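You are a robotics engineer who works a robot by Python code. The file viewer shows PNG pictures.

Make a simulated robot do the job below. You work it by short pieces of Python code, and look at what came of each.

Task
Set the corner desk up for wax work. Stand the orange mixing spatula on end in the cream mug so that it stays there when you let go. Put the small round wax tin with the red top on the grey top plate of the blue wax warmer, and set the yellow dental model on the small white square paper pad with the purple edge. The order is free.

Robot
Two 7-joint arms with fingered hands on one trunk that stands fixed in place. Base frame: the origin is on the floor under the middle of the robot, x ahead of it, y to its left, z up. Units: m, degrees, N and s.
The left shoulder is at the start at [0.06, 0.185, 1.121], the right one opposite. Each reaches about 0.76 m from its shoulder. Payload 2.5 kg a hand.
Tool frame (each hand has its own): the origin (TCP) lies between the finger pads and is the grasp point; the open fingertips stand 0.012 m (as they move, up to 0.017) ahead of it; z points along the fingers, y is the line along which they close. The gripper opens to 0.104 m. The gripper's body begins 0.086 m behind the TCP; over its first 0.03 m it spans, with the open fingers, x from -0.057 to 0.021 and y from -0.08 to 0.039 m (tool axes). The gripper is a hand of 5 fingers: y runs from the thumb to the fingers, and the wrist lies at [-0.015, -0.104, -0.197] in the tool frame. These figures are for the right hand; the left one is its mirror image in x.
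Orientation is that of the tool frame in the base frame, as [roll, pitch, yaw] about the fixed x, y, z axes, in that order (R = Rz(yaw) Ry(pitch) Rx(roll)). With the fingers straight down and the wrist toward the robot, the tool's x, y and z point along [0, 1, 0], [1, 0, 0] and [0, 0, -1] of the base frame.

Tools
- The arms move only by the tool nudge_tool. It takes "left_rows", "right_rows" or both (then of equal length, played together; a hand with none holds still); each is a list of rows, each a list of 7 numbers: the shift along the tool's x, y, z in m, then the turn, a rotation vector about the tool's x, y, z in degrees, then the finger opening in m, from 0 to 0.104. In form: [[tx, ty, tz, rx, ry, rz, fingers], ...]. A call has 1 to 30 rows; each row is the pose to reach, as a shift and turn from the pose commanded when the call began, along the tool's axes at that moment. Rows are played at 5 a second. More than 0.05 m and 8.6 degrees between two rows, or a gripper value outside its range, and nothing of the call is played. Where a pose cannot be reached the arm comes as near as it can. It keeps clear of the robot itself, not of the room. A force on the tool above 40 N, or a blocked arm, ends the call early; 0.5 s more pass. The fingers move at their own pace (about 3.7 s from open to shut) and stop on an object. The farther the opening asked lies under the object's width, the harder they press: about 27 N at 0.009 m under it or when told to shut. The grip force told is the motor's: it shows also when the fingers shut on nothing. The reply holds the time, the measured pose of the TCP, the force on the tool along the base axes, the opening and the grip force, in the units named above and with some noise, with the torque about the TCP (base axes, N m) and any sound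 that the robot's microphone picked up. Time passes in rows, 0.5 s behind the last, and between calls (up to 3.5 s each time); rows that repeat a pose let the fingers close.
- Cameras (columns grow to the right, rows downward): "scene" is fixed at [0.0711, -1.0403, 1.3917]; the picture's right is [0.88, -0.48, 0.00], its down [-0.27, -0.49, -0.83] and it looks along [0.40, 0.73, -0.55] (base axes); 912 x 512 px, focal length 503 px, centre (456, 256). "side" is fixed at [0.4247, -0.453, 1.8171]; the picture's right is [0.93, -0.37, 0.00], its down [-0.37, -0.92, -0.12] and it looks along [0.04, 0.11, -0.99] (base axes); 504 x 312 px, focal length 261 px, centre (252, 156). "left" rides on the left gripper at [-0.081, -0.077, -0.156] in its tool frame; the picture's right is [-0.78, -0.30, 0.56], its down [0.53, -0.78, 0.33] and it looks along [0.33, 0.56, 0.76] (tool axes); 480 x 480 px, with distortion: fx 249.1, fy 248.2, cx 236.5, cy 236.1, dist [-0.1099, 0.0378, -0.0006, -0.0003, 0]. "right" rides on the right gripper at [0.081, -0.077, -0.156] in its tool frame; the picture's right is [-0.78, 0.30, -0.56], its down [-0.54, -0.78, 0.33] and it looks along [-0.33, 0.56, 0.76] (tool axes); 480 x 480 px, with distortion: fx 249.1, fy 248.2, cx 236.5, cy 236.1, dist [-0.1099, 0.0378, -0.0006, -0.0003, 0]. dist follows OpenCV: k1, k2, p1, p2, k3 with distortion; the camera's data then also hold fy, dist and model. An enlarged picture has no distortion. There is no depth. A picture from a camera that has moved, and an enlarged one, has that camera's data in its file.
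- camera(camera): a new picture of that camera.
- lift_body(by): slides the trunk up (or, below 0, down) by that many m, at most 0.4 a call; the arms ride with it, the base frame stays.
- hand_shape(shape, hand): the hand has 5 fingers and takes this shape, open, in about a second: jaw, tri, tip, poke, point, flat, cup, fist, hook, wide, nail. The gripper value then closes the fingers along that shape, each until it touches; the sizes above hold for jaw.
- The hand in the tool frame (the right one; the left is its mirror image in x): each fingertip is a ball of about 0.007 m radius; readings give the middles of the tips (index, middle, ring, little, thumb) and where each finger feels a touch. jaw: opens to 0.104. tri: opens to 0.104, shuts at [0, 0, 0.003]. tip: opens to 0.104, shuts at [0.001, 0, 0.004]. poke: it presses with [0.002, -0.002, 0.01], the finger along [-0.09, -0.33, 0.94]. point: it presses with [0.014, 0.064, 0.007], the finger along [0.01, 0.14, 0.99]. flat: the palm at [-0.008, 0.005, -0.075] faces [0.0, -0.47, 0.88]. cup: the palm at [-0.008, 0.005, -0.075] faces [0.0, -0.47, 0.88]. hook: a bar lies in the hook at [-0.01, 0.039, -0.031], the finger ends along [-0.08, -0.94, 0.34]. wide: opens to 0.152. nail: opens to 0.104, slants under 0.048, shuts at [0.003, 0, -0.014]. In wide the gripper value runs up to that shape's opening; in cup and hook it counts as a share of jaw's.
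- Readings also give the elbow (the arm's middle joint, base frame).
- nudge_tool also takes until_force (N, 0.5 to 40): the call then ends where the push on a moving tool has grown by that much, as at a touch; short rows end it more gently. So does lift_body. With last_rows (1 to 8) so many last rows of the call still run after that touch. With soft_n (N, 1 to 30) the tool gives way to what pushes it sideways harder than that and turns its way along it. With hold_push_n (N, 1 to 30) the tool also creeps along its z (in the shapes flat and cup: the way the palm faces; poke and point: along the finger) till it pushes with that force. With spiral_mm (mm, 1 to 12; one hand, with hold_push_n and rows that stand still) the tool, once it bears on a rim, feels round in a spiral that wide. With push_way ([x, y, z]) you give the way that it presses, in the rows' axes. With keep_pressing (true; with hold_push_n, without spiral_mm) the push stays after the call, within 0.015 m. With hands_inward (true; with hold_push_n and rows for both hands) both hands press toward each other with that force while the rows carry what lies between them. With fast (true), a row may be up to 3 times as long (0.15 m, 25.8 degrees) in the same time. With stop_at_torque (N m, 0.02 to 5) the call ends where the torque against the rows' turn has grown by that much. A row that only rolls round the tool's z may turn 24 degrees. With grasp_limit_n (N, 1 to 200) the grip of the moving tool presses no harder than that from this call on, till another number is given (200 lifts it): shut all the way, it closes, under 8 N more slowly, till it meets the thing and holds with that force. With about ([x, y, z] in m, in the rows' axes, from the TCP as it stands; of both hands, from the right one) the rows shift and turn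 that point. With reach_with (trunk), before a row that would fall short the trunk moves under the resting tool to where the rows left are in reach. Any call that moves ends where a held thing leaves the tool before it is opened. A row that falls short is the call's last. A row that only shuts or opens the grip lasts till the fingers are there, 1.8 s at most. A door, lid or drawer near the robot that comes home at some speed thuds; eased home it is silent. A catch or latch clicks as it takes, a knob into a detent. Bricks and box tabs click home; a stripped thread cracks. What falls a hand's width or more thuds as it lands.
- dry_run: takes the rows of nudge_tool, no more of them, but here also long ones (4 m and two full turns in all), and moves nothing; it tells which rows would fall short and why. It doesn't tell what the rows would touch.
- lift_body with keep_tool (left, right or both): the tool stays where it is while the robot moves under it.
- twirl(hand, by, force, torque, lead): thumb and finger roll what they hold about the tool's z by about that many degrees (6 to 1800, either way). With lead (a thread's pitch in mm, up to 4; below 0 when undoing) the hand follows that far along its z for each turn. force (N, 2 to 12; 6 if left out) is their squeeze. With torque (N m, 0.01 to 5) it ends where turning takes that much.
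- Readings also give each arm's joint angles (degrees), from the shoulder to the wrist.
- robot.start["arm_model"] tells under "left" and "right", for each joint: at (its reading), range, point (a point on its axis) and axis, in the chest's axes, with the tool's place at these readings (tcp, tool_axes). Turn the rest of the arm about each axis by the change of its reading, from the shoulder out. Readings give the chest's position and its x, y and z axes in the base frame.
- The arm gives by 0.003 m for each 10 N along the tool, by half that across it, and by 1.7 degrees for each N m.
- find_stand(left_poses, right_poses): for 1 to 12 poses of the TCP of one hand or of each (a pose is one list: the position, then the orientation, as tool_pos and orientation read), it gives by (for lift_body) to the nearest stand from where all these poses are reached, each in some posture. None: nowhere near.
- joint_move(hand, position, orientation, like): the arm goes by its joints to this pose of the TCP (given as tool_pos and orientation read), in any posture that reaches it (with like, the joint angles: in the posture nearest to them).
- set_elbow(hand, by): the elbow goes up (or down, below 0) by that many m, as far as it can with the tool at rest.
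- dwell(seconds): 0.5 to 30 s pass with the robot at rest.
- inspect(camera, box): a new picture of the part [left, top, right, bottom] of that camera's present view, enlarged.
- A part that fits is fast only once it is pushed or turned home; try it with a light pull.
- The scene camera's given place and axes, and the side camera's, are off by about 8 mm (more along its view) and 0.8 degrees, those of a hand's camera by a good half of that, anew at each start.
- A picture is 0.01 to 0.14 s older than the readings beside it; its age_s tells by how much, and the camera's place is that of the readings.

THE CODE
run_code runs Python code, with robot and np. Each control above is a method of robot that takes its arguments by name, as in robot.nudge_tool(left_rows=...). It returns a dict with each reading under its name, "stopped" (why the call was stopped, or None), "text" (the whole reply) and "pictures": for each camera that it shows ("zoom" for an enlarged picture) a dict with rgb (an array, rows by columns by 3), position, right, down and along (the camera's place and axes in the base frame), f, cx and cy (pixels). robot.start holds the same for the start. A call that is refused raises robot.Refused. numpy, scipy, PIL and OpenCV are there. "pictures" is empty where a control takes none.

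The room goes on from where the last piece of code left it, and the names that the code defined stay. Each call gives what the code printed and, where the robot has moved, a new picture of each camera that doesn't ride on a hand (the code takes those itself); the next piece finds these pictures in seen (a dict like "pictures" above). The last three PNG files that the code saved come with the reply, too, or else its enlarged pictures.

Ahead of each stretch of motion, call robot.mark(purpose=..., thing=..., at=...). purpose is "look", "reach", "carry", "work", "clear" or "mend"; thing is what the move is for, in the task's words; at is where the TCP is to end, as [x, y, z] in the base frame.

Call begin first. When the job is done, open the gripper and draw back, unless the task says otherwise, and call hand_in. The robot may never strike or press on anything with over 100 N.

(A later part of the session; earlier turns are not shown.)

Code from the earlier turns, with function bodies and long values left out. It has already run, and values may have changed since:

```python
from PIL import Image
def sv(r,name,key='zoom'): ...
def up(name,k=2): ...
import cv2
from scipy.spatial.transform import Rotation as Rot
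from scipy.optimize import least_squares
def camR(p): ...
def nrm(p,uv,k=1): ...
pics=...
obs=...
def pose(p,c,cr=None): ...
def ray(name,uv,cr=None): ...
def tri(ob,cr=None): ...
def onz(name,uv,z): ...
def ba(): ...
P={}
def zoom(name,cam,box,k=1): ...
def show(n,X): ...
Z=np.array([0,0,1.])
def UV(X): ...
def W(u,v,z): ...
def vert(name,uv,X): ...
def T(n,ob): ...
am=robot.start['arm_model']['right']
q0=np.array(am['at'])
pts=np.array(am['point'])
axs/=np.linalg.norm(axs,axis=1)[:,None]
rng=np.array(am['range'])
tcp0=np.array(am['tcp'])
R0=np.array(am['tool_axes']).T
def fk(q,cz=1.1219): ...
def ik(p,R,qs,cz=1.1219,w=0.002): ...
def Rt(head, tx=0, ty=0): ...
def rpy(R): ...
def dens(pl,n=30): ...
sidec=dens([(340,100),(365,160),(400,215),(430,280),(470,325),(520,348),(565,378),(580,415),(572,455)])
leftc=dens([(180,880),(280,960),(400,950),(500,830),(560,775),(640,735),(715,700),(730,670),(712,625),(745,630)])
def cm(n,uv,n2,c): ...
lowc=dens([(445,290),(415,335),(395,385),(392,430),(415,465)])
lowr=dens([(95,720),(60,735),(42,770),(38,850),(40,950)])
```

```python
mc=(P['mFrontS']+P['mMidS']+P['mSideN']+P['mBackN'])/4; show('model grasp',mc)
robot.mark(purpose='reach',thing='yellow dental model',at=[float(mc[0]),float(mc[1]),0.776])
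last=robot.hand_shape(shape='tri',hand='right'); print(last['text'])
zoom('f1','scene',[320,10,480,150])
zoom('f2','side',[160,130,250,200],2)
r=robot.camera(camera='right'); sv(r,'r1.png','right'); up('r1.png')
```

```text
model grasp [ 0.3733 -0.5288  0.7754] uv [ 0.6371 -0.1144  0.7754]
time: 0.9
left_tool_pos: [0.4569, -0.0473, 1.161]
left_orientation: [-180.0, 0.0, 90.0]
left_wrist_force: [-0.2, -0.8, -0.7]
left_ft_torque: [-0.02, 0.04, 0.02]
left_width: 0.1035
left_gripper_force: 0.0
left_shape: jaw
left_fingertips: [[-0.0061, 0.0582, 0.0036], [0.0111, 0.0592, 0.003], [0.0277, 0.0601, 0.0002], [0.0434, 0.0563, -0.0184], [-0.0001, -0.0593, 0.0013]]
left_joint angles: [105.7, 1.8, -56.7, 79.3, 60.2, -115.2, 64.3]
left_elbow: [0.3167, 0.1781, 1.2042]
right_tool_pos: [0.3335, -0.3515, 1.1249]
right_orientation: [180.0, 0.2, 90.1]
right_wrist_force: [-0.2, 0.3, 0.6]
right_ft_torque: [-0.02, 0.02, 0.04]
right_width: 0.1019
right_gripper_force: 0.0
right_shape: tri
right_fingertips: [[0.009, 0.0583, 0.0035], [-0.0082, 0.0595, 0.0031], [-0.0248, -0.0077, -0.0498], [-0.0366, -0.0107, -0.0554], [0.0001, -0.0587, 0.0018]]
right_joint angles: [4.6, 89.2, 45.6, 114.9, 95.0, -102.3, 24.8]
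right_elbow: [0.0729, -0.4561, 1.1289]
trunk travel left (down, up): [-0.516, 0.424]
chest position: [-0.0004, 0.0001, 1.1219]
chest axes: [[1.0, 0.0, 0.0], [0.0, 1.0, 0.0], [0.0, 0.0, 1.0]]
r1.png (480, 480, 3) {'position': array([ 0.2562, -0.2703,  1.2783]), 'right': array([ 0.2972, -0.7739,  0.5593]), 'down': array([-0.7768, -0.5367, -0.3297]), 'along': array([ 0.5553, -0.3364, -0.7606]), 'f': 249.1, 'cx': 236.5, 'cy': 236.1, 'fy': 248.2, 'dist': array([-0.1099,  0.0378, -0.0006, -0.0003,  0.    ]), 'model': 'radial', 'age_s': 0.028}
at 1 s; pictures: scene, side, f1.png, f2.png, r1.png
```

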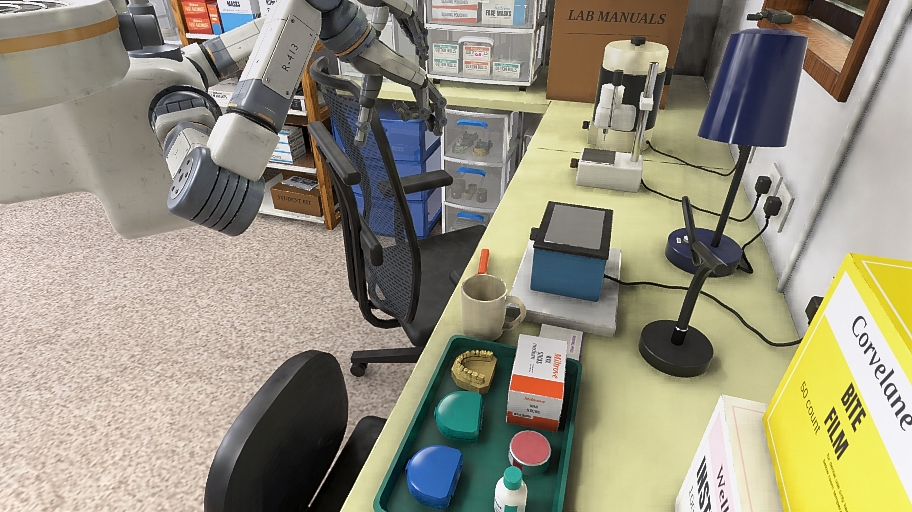

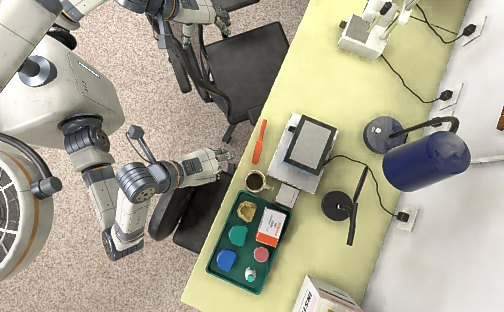

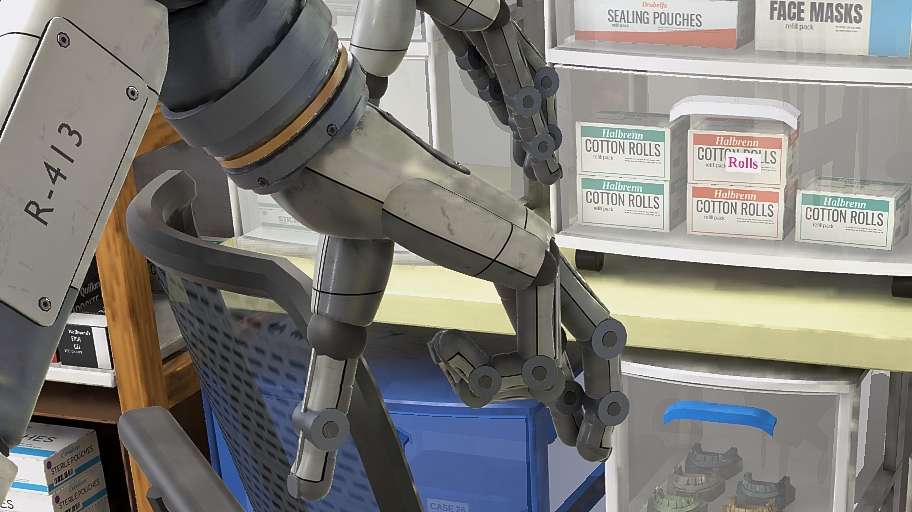

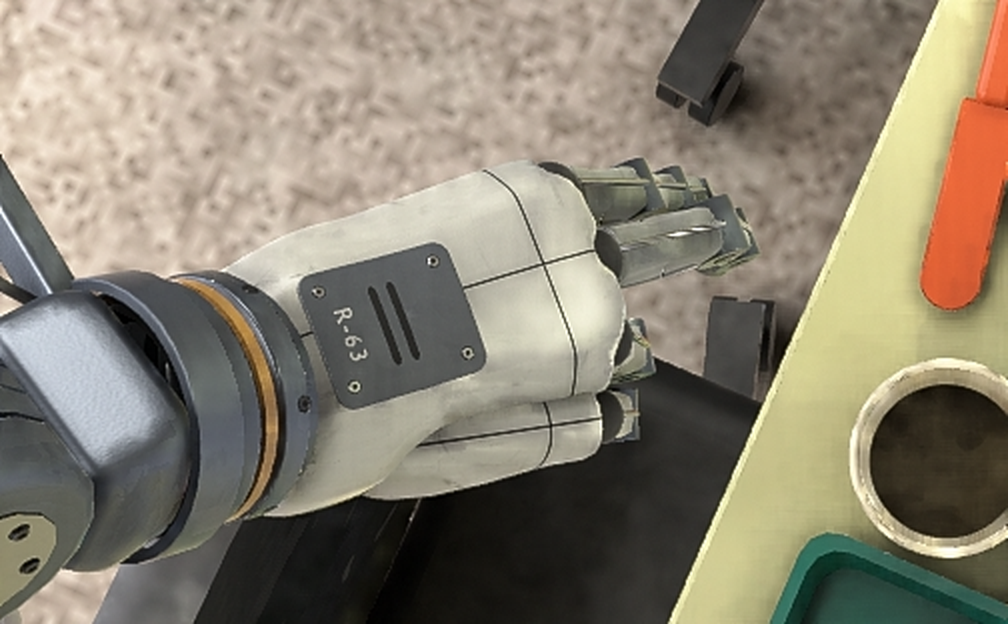

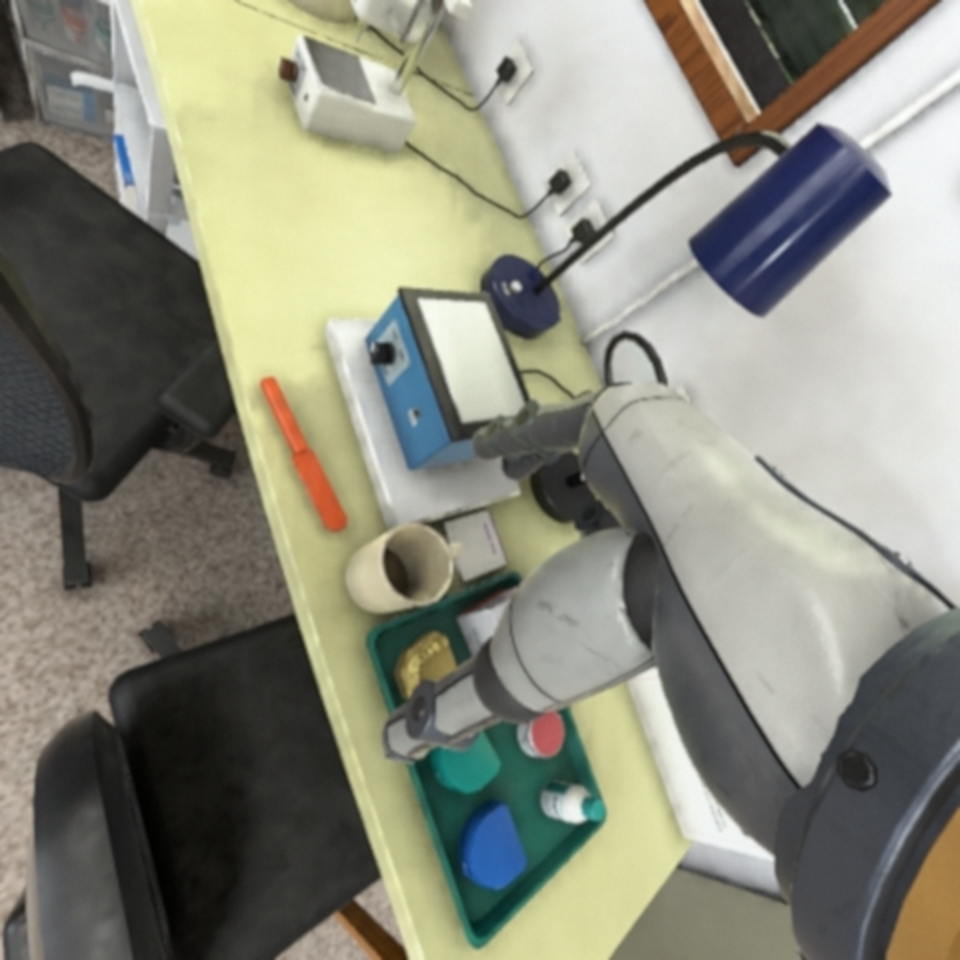

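```python
def tool(r=None):
    r=r or last; return np.array(r['right_tool_pos'],float),Rot.from_euler('xyz',r['right_orientation'],degrees=True).as_matrix()
def proj(name,X):
    p,k,c=pics[name]; o,R=pose(p,c); d=R.T@(X-o)
    if p.get('dist') is not None:
        K=np.array([[p['f'],0,p['cx']],[0,p['fy'],p['cy']],[0,0,1]]); uv=cv2.projectPoints(d[None],np.zeros(3),np.zeros(3),K,np.array(p['dist']))[0].ravel()
    else: uv=np.array([p['cx']+p['f']*d[0]/d[2],p['cy']+p['f']*d[1]/d[2]])
    return (uv+0.5)*k-0.5
tp,tR=tool()
for t in last['right_fingertips']:
    X=tp+tR@np.array(t); print(proj('f1',X).round(0),proj('f2',X).round(0),proj('z7',X).round(0),proj('a3',X).round(0))
def ontool(name,uv,x):
    o,d=ray(name,uv); o=tR.T@(o-tp); d=tR.T@d; return (o+d*(x-o[0])/d[0]).round(4)
for n,uv,x in [('thumb',(309,481),0),('mid tip',(593,445),-0.008),('mid PIP',(608,339),-0.016),('mid DIP',(612,408),-0.016),('lit PIP',(540,373),-0.052),('lit DIP',(484,381),-0.048),('lit MCP',(540,268),-0.046),('th IP',(329,429),-0.008),('th MCP',(337,335),0.004),('th base',(355,240),0.006),('ring low',(265,192),-0.015)]:
    print(n,ontool('f1',uv,x))
from scipy.interpolate import CubicSpline, PchipInterpolator
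from scipy.spatial.transform import Slerp
cmd=[tp.copy(),tR.copy(),0.104]
def plan(wps,v=0.04,w=7.0,blend=0.04,ease=True,start=None):
    s=start or cmd
    ps=[s[0]]+[np.array(a[0],float) for a in wps]; Rs=[s[1]]+[a[1] for a in wps]; gs=[s[2]]+[a[2] for a in wps]
    cost=[max(np.linalg.norm(ps[i+1]-ps[i])/(wps[i][3] if len(wps[i])>3 else v),np.degrees(Rot.from_matrix(Rs[i].T@Rs[i+1]).magnitude())/w,1e-3) for i in range(len(wps))]
    T_=np.concatenate([[0],np.cumsum(cost)]); sl=Slerp(T_,Rot.from_matrix(np.array(Rs))); ps=np.array(ps)
    ramp=2.0 if ease else 0.01
    n=int(np.ceil(T_[-1]+ramp)); tt=np.linspace(0,n,2001); vel=np.minimum(1,np.minimum(tt,n-tt)/ramp); ss=np.cumsum(vel); ss=ss/ss[-1]*T_[-1]
    out=[]
    for i in range(1,n+1):
        t=float(np.clip(np.interp(i,tt,ss),0,T_[-1])); h=min(blend/v,t,T_[-1]-t); ts=np.clip(np.linspace(t-h,t+h,11),0,T_[-1])
        p=np.array([np.interp(ts,T_,ps[:,k]).mean() for k in range(3)]); R=sl(ts).mean().as_matrix(); out.append((p,R,float(np.interp(t,T_,gs))))
    return out
def rows(path,start=None):
    s=start or cmd
    return [[*map(float,s[1].T@(p-s[0])),*map(float,np.degrees(Rot.from_matrix(s[1].T@R).as_rotvec())),float(np.clip(g,0,0.104))] for p,R,g in path]
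def rep(r):
    print('\n'.join(l for l in r['text'].split('\n') if not l.startswith('left') and not l.startswith('chest axes') and not l.startswith('trunk'))); print('stopped:',r['stopped'],'uv',UV(np.array(r['right_tool_pos'])).round(4))
def go(path,**kw):
    global last
    last=robot.nudge_tool(right_rows=rows(path),**kw); rep(last)
    if last['stopped'] or 'hold_push_n' in kw: cmd[0],cmd[1]=tool(); cmd[2]=path[-1][2]
    else: cmd[:]=[path[-1][0].copy(),path[-1][1].copy(),path[-1][2]]
    p,R=tool(); print('err mm',((p-path[-1][0])*1000).round(1),'deg',np.degrees(Rot.from_matrix(R@path[-1][1].T).as_rotvec()).round(2))
    return last
Rm=Rt(-44.6+47,0,-4)
pm=np.array([mc[0],mc[1],0.776])
path=plan([(pm+[-0.008,0.008,0.2],Rm,0.092),(pm+[0,0,0.09],Rm,0.092,0.03)])
print(len(path)); print(robot.dry_run(right_rows=rows(path+[(pm,Rm,0.092)]))['text'])
for hd in (-15,-25,-35):
    Rp=Rt(hd,0,-4); print(hd,robot.find_stand(right_poses=[[*W(0.765,-0.003,0.781),*rpy(Rp)]])['text'], ik(W(0.765,-0.003,0.781),Rp,q0))
```

```text
[572. 423.] [687. 202.] [ 503. -213.] [  884. -1082.]
[592. 434.] [712. 254.] [ 569. -172.] [1078. -962.]
[451. 341.] [489. 379.] [779. 129.] [1695.  -77.]
[455. 335.] [490. 422.] [865. 181.] [1948.   78.]
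[317. 471.] [331. 374.] [332. 427.] [379. 799.]
thumb [ 0.     -0.0625  0.0052]
mid tip [-0.008   0.0597  0.0079]
mid PIP [-0.016   0.0636 -0.0384]
mid DIP [-0.016   0.065  -0.0096]
lit PIP [-0.052   0.0169 -0.0412]
lit DIP [-0.048  -0.0046 -0.0402]
lit MCP [-0.046   0.0211 -0.0785]
th IP [-0.008  -0.0546 -0.0172]
th MCP [ 0.004  -0.0439 -0.0493]
th base [ 0.006  -0.0325 -0.0834]
ring low [-0.015  -0.0715 -0.109 ]
12
every row is in reach
right fingertips at the last pose, as now bent (base frame): [[0.431, -0.517, 0.772], [0.433, -0.535, 0.772], [0.366, -0.55, 0.828], [0.365, -0.561, 0.834], [0.314, -0.531, 0.774]]
-15 by: None (array([ 51.47513016,  42.47432688,  -8.81216243,  28.67132564,
        42.13441585, -50.23775396, -22.73907688]), np.float64(8.457544475026512e-05), np.float64(0.008371337672851385))
-25 by: -0.1 (array([ 48.35418613,  42.32286508, -10.84938435,  35.16280791,
        33.75610828, -51.26544433,  -3.77014619]), np.float64(5.864938311424345e-05), np.float64(0.005305929017954465))
-35 by: -0.1 (array([ 48.12262144,  41.32796208, -12.88672297,  37.45780887,
        25.12429719, -53.42038093,  12.56286019]), np.float64(5.2201808836364866e-05), np.float64(0.004648204953368664))
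at 1 s; pictures: scene, side
```

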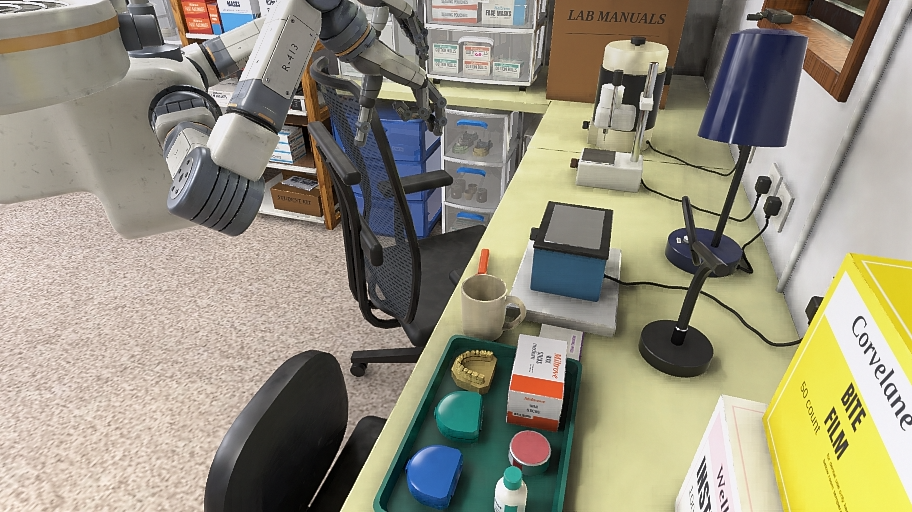

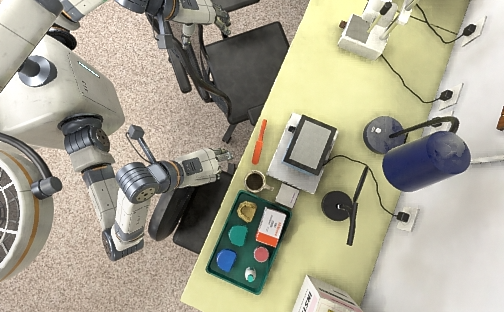

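```python
def dry(wps,start=None):
    t=robot.dry_run(right_rows=rows([w[:3] for w in wps],start))['text']; return '\n'.join(l for l in t.split('\n') if 'fingertips' not in l)
pre=[(pm+[0,0,0.15],Rm,0.09),(pm,Rm,0.09),(pm+[0,0,0.11],Rm,0.09)]
for hd,tx,ty in [(-15,0,-4),(-25,0,-4),(-35,0,-4),(-25,3,-4),(-35,3,-4),(-5,3,-8),(2,3,-8)]:
    Rp=Rt(hd,tx,ty); pp=W(0.765,-0.003,0.781)
    print(hd,tx,ty,dry(pre+[(pp+[0,0,0.1],Rp,0.09),(pp,Rp,0.09)]))
for hd,tx,ty in [(-85,0,0),(-85,6,0),(-90,6,0)]:
    Rp=Rt(hd,tx,ty); pp=W(0.753,-0.248,0.776)
    print('tin',hd,tx,ty,dry(pre+[(pp+[0,0,0.1],Rp,0.09),(pp,Rp,0.09)]))
for hd,tx,ty,u,v in [(-25,6,0,.755,.195),(-25,6,0,.745,.175),(-25,9,0,.755,.195),(-25,9,0,.745,.175),(-40,6,6,.75,.185)]:
    Rp=Rt(hd,tx,ty); pp=W(u,v,0.908)
    print('plate',hd,tx,ty,u,v,dry(pre+[(pp+[0,0,0.04],Rp,0.09),(pp,Rp,0.09)]))
```

```text
-15 0 -4 every row is in reach
-25 0 -4 every row is in reach
-35 0 -4 every row is in reach
-25 3 -4 every row is in reach
-35 3 -4 every row is in reach
-5 3 -8 every row is in reach
2 3 -8 every row is in reach
tin -85 0 0 every row is in reach
tin -85 6 0 every row is in reach
tin -90 6 0 every row is in reach
plate -25 6 0 0.755 0.195 every row is in reach
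plate -25 6 0 0.745 0.175 every row is in reach
plate -25 9 0 0.755 0.195 every row is in reach
plate -25 9 0 0.745 0.175 every row is in reach
plate -40 6 6 0.75 0.185 every row is in reach
at 1 s; pictures: scene, side
```

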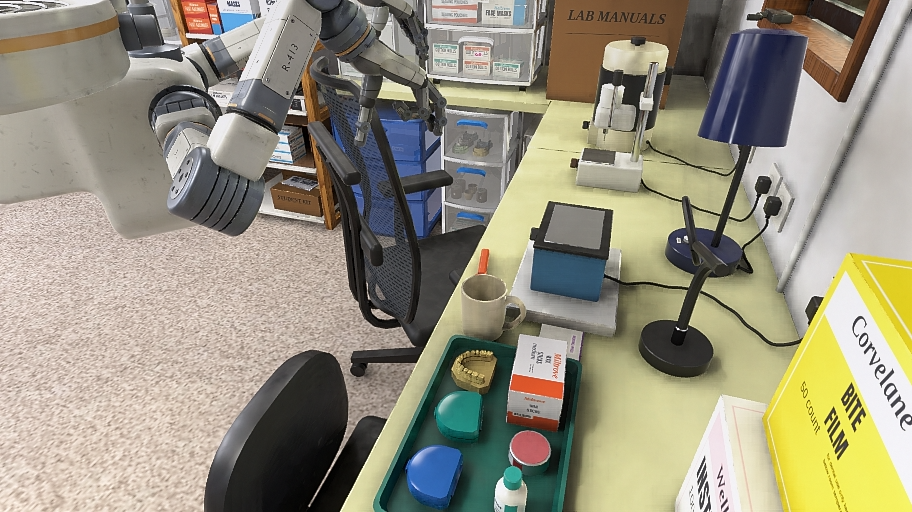

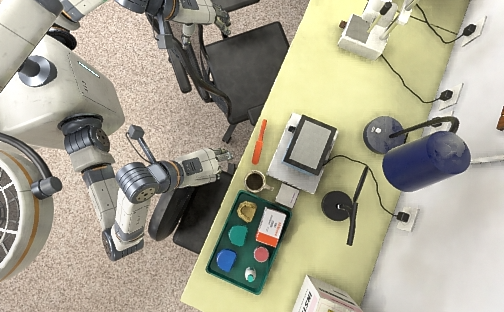

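```python
robot.mark(purpose='reach',thing='yellow dental model',at=[float(x) for x in pm])
path=plan([(pm+[-0.003,0.003,0.17],Rm,0.092),(pm+[0,0,0.06],Rm,0.092,0.03)],blend=0.06)
go(path)
def shot(name,cam='right',k=2):
    r=robot.camera(camera=cam); p=r['pictures'][cam]
    im=Image.fromarray(np.asarray(p['rgb']).astype('uint8')); im.resize((im.width*k,im.height*k),Image.LANCZOS).save(name+'.png'); pics[name]=(p,k,cam); return p
shot('g0'); zoom('g1','right',[130,190,330,390],2); zoom('g2','scene',[400,270,580,420])
```

```text
time: 3.8
right_tool_pos: [0.3725, -0.5301, 0.8332]
right_orientation: [-179.9, 3.8, 92.6]
right_wrist_force: [0.0, -0.2, -0.6]
right_ft_torque: [0.01, 0.01, -0.02]
right_width: 0.0946
right_gripper_force: 0.1
right_shape: tri
right_fingertips: [[0.0087, 0.0493, 0.0052], [-0.0093, 0.0533, 0.0042], [-0.0259, -0.0067, -0.0547], [-0.0358, -0.0081, -0.0628], [0.0008, -0.0541, 0.0034]]
right_joint angles: [-7.4, 51.7, 37.7, 84.9, 62.7, -74.9, -31.6]
right_elbow: [0.0549, -0.4077, 0.9613]
right joints allow a turn about the tool's z of: [180.0, -60.0]
chest position: [-0.0004, 0.0001, 1.1217]
stopped: None uv [ 0.6374 -0.1159  0.8332]
err mm [-0.8 -1.3 -2.8] deg [0.2  0.11 0.19]
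at 4 s; pictures: scene, side, g0.png, g1.png, g2.png
```

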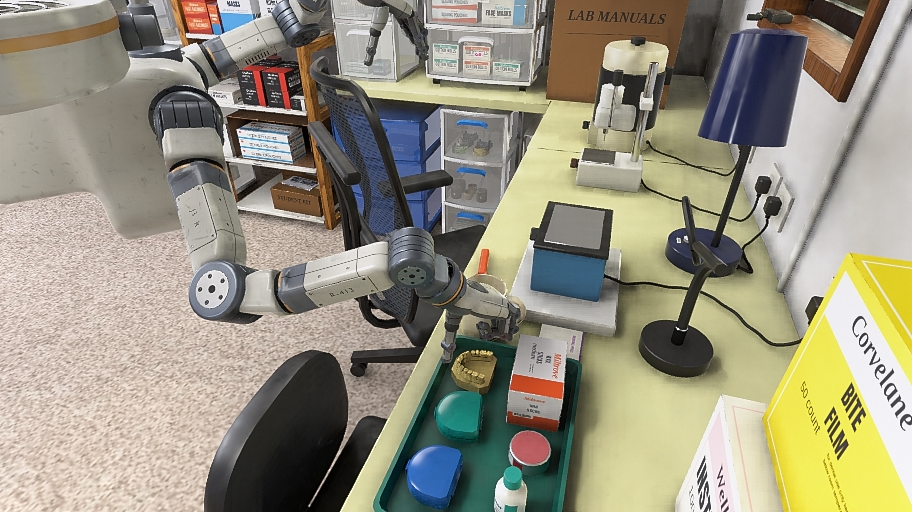

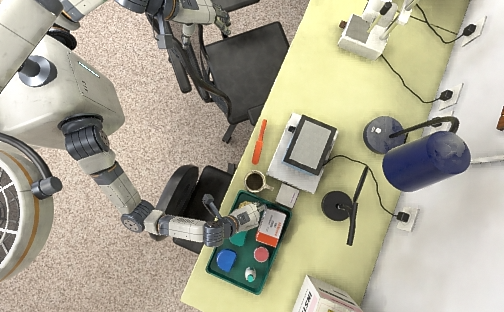

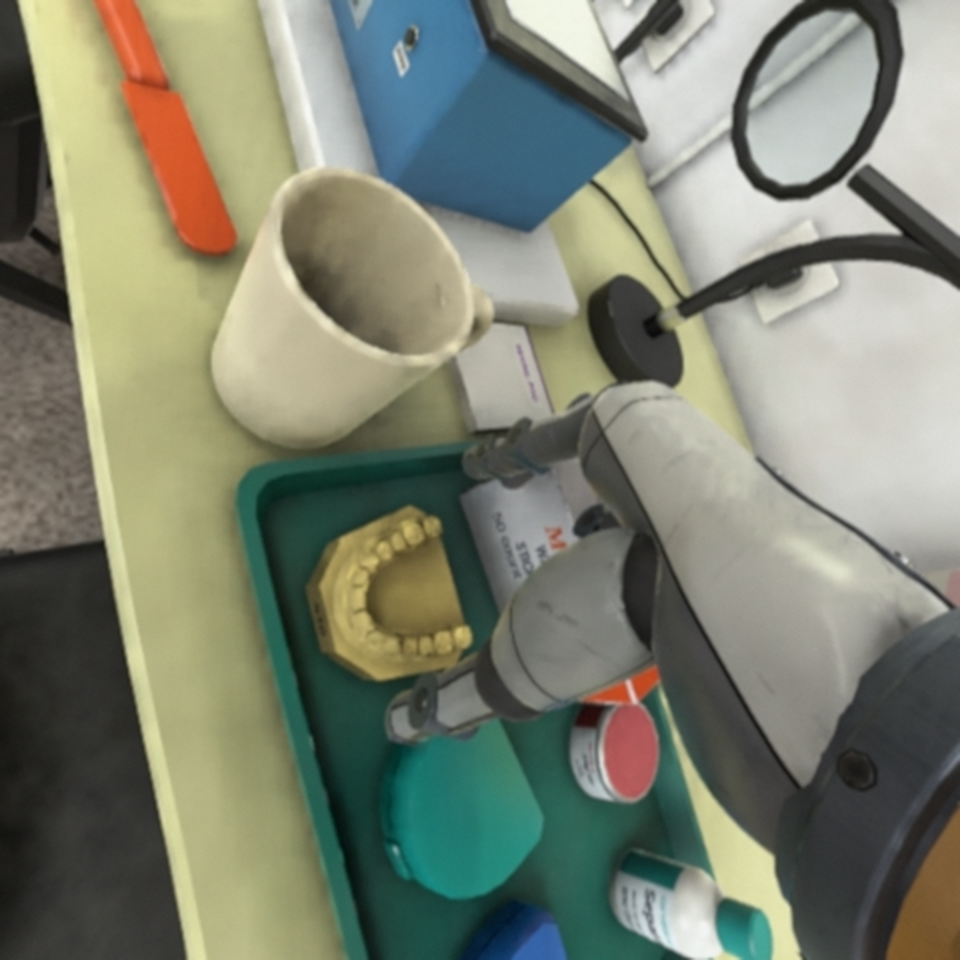

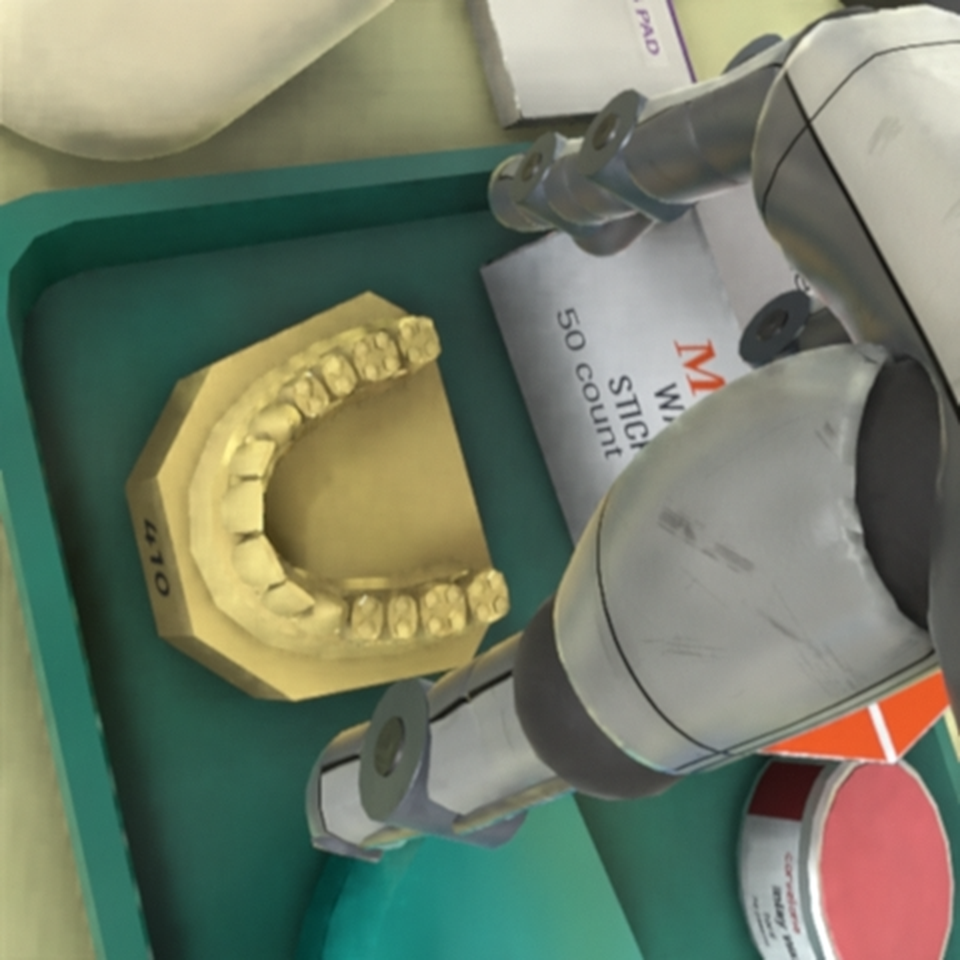

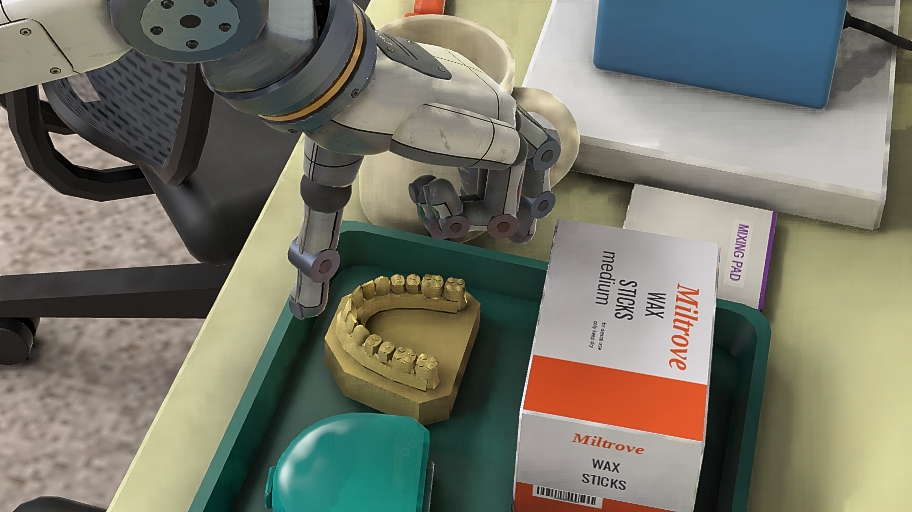

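```python
old=pics['g1'][0]['position']
r=robot.camera(camera='right'); print(r['text'])
shot('g0'); zoom('g1','right',[130,190,330,390],2); zoom('g2','scene',[400,270,580,420]); zoom('g3','right',[250,320,410,480],2)
print(old,pics['g1'][0]['position'])
for k in ['mSideN','mMidN','mFrontN','mFrontS','mMidS','molN','molS']: print(k,proj('g1',P[k]).round(0))
for k in ['tin','cap','boxSW']: print(k,proj('g3',P[k]).round(0))
for k in ['spMid','spTip','padNE','padSW','plateSW','mug']: print(k,proj('g0',P[k]).round(0))
```

```text
taken
[ 0.2908 -0.4412  0.984 ] [ 0.2908 -0.4412  0.984 ]
mSideN [371. 296.]
mMidN [216. 370.]
mFrontN [166. 473.]
mFrontS [205. 630.]
mMidS [304. 700.]
molN [423. 342.]
molS [486. 590.]
tin [367. 308.]
cap [733. 862.]
boxSW [380. 182.]
spMid [161. 104.]
spTip [224. 271.]
padNE [524. 332.]
padSW [475. 433.]
plateSW [511.  36.]
mug [384. 276.]
at 4 s; pictures: g1.png, g2.png, g3.png
```

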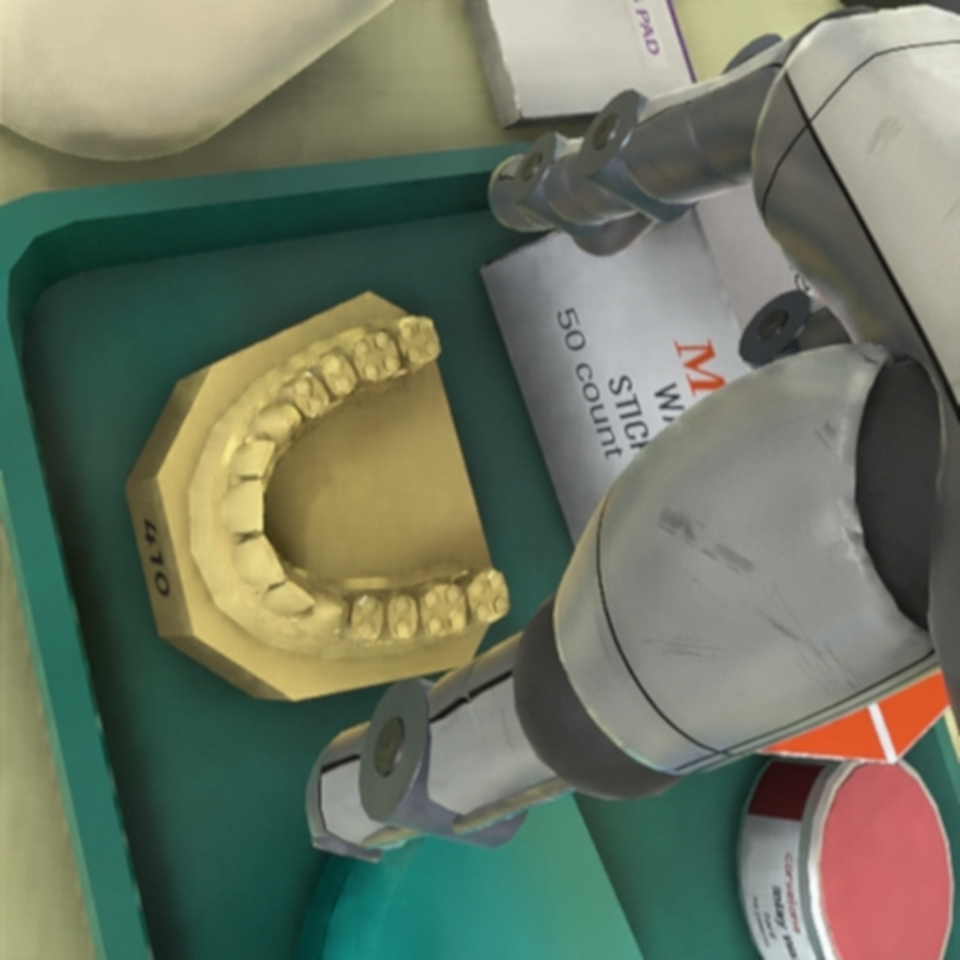

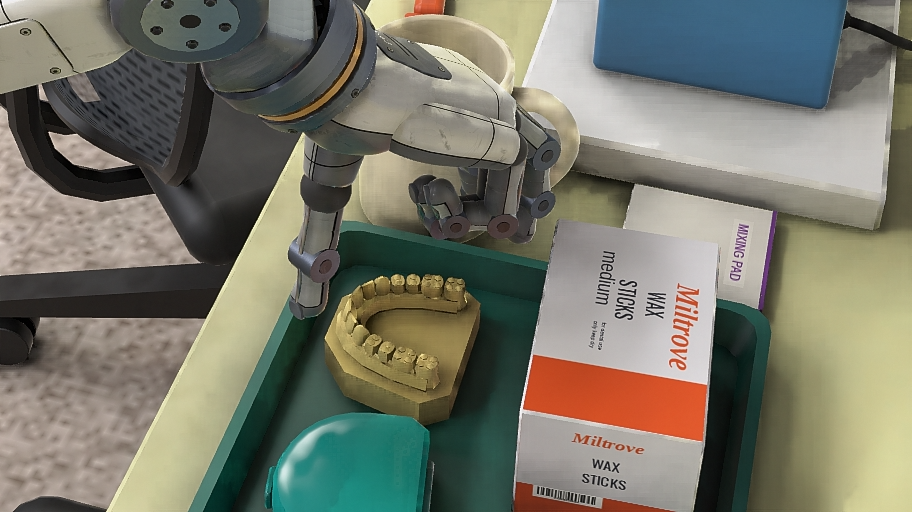

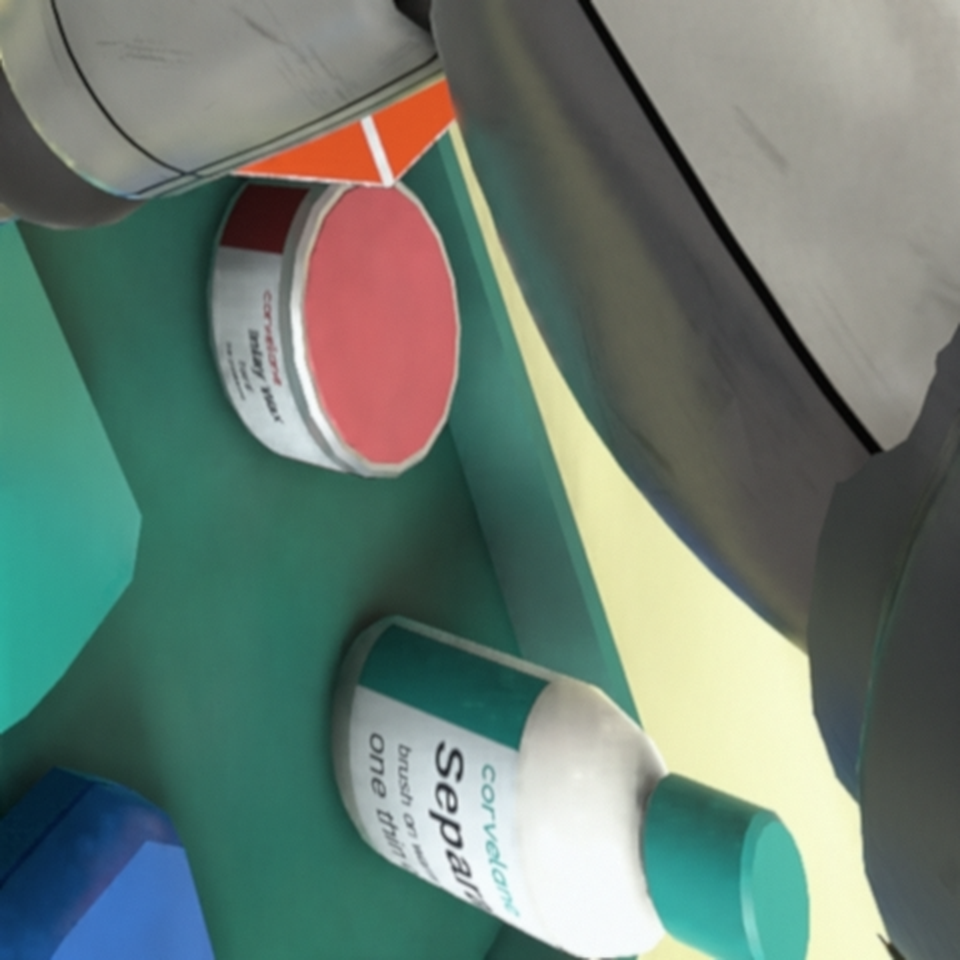

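```python
for k,uv in {'mSideN':(370,292),'mMidN':(213,364),'mFrontN':(157,476),'mFrontS':(196,635),'mMidS':(295,702),'molN':(421,339),'molS':(488,595)}.items(): obs[k]['g1']=uv
obs['tin']={'b1':(433,186),'b2':(520,221),'b3':(399,286),'g3':(380,320)}
obs['boxSW']={'b2':(460,61),'z3':(478,203),'g3':(389,186)}
obs['padNE']['g0']=(526,325); obs['padSW']['g1']=(524,119); obs['plateSW']['g0']=(513,20)
obs['boxNWb']={'a2':(657,233),'a3':(660,46),'g1':(481,270)}
obs['bladeW']={'c1':(440,312),'c2':(343,513),'g0':(127,82)}
obs['bladeE']={'c1':(509,327),'c2':(455,479),'g0':(180,92),'e2':(774,3)}
obs['tinlabel']={'b3':(301,234),'g3':(283,255),'b2':(492,134)}
tp1,tR1=tool()
for t in last['right_fingertips']:
    X=tp1+tR1@np.array(t); print(proj('g1',X).round(0),proj('g2',X).round(0))
ba()
for k,ob in obs.items():
    X,e=tri(ob); P[k]=X; print(k,X.round(4),UV(X).round(4),[round(float(np.linalg.norm(x))*1000,1) for x in e])
for t in last['right_fingertips']:
    X=tp1+tR1@np.array(t); print(proj('g1',X).round(0),proj('g2',X).round(0))
def overlay(name,balls,out,r=0.007):
    im=cv2.imread(name+'.png'); p,k,c=pics[name]; o,R=pose(p,c)
    for X in balls:
        d=(X-o)/np.linalg.norm(X-o); a=np.cross(d,R[:,0]); a/=np.linalg.norm(a); b=np.cross(d,a)
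        pl=np.array([proj(name,X+r*(a*np.cos(t)+b*np.sin(t))) for t in np.linspace(0,2*np.pi,40)])
        cv2.polylines(im,[pl.round().astype(np.int32)],True,(0,0,255),1,cv2.LINE_AA)
    cv2.imwrite(out,im)
tips=[tp1+tR1@np.array(last['right_fingertips'][i]) for i in (0,1,4)]
overlay('g1',tips+[t-[0,0,0.06] for t in tips],'o1.png'); overlay('g2',tips+[t-[0,0,0.06] for t in tips],'o2.png'); overlay('a2',[t-[0,0,0.06] for t in tips],'o3.png')
```

```text
[535. 194.] [484. 201.]
[613. 226.] [512. 217.]
[868. 500.] [424. 178.]
[966. 535.] [434. 176.]
[377. 775.] [305. 283.]
side [-0.0019 -0.0021  0.0069] [-0.23 -0.15  0.09]
scene [-0.0033  0.001   0.0076] [ 0.24 -0.85 -0.48]
right [ 0.0014 -0.003   0.0007] [-0.37  0.03 -0.06]
left [ 0.0021  0.0005 -0.0037] [0.11 0.3  0.22]
plateNW [ 0.6836 -0.3033  0.8993] [0.6997 0.2641 0.8993] [0.5, 1.4, 1.3, 0.8]
plateNE [ 0.7546 -0.3733  0.8989] [0.7994 0.264  0.8989] [0.8, 0.2, 0.6, 0.9]
plateSE [ 0.65   -0.4787  0.8981] [0.7989 0.1156 0.8981] [1.1, 1.1]
plateSW [ 0.5799 -0.4083  0.8977] [0.6996 0.1164 0.8977] [0.5, 0.3, 0.7, 0.3]
padNW [ 0.5353 -0.4842  0.7733] [0.7211 0.0311 0.7733] [0.7, 1.1, 0.5]
padNE [ 0.5889 -0.5359  0.7739] [0.7956 0.0319 0.7739] [0.9, 0.5, 1.2, 1.5]
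padSE [ 0.5367 -0.5885  0.7727] [ 0.7953 -0.0422  0.7727] [0.2, 0.2]
padSW [ 0.484  -0.5363  0.7722] [ 0.7212 -0.0421  0.7722] [0.2, 0.9, 0.8]
spEnd [ 0.5688 -0.221   0.7767] [0.5602 0.242  0.7767] [0.4, 0.6, 0.2, 0.8]
spMid [ 0.5163 -0.2966  0.772 ] [0.5759 0.1513 0.772 ] [0.3, 0.1, 0.3]
spTip [ 0.4627 -0.3751  0.7663] [0.5928 0.0578 0.7663] [0.0, 0.0]
tin [ 0.3585 -0.7001  0.791 ] [ 0.7469 -0.2467  0.791 ] [0.1, 0.1, 0.6, 0.7]
cap [ 0.2949 -0.7486  0.8406] [ 0.7356 -0.3259  0.8406] [0.5, 0.2, 0.4]
boxNE [ 0.4975 -0.593   0.8361] [ 0.7706 -0.0729  0.8361] [0.3, 0.3]
boxSE [ 0.419  -0.6842  0.8375] [ 0.7787 -0.1929  0.8375] [0.0, 0.0]
boxSW [ 0.3621 -0.6357  0.8379] [ 0.7042 -0.1984  0.8379] [0.3, 0.4, 0.1]
mug [ 0.4362 -0.437   0.859 ] [ 0.6174 -0.0049  0.859 ] [0.3, 0.9, 1.2]
slabNW [ 0.6789 -0.2381  0.7925] [0.6506 0.3072 0.7925] [1.2, 1.0, 1.3]
slabSE [ 0.6342 -0.5663  0.7853] [0.8492 0.0421 0.7853] [0.6, 0.3, 0.5]
lampbtn [ 0.9523 -0.433   0.8117] [0.9821 0.3604 0.8117] [0.2, 0.4, 0.2]
mBackN [ 0.41   -0.5308  0.7838] [ 0.6647 -0.0901  0.7838] [0.2, 0.1, 0.2]
mBackS [ 0.3672 -0.5739  0.7836] [ 0.6644 -0.1508  0.7836] [0.1, 0.1]
mSideS [ 0.3521 -0.5718  0.7841] [ 0.6522 -0.16    0.7841] [0.2, 0.2]
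mSideN [ 0.408 -0.516  0.784] [ 0.6528 -0.0809  0.784 ] [0.1, 0.2, 0.2]
mMidS [ 0.3301 -0.5393  0.7845] [ 0.6138 -0.1522  0.7845] [0.2, 0.6, 0.5]
mMidN [ 0.3755 -0.4948  0.7829] [ 0.6148 -0.0887  0.7829] [0.3, 0.2, 0.2]
mFrontS [ 0.3322 -0.5162  0.7845] [ 0.599  -0.1343  0.7845] [0.2, 0.3, 0.2]
mFrontN [ 0.3526 -0.4959  0.7839] [ 0.5992 -0.1056  0.7839] [0.3, 0.3, 0.5, 0.4]
molN [ 0.3985 -0.5254  0.7979] [ 0.6527 -0.0943  0.7979] [0.3, 0.4, 0.5, 0.2]
molS [ 0.3619 -0.5617  0.7969] [ 0.6521 -0.1459  0.7969] [0.1, 0.2, 0.2]
boxNWb [ 0.4413 -0.5457  0.7674] [ 0.6974 -0.0787  0.7674] [0.7, 0.3, 0.4]
bladeW [ 0.5049 -0.2899  0.7752] [0.5631 0.1481 0.7752] [0.7, 0.3, 0.7]
bladeE [ 0.5258 -0.3043  0.7753] [0.588  0.1525 0.7753] [0.4, 0.7, 1.1, 0.5]
tinlabel [ 0.3601 -0.6714  0.7879] [ 0.7279 -0.2252  0.7879] [0.4, 0.5, 0.1]
[528. 193.] [493. 215.]
[606. 225.] [522. 231.]
[857. 500.] [433. 193.]
[955. 535.] [443. 191.]
[368. 774.] [313. 299.]
at 4 s; pictures: o1.png, o2.png, o3.png
```

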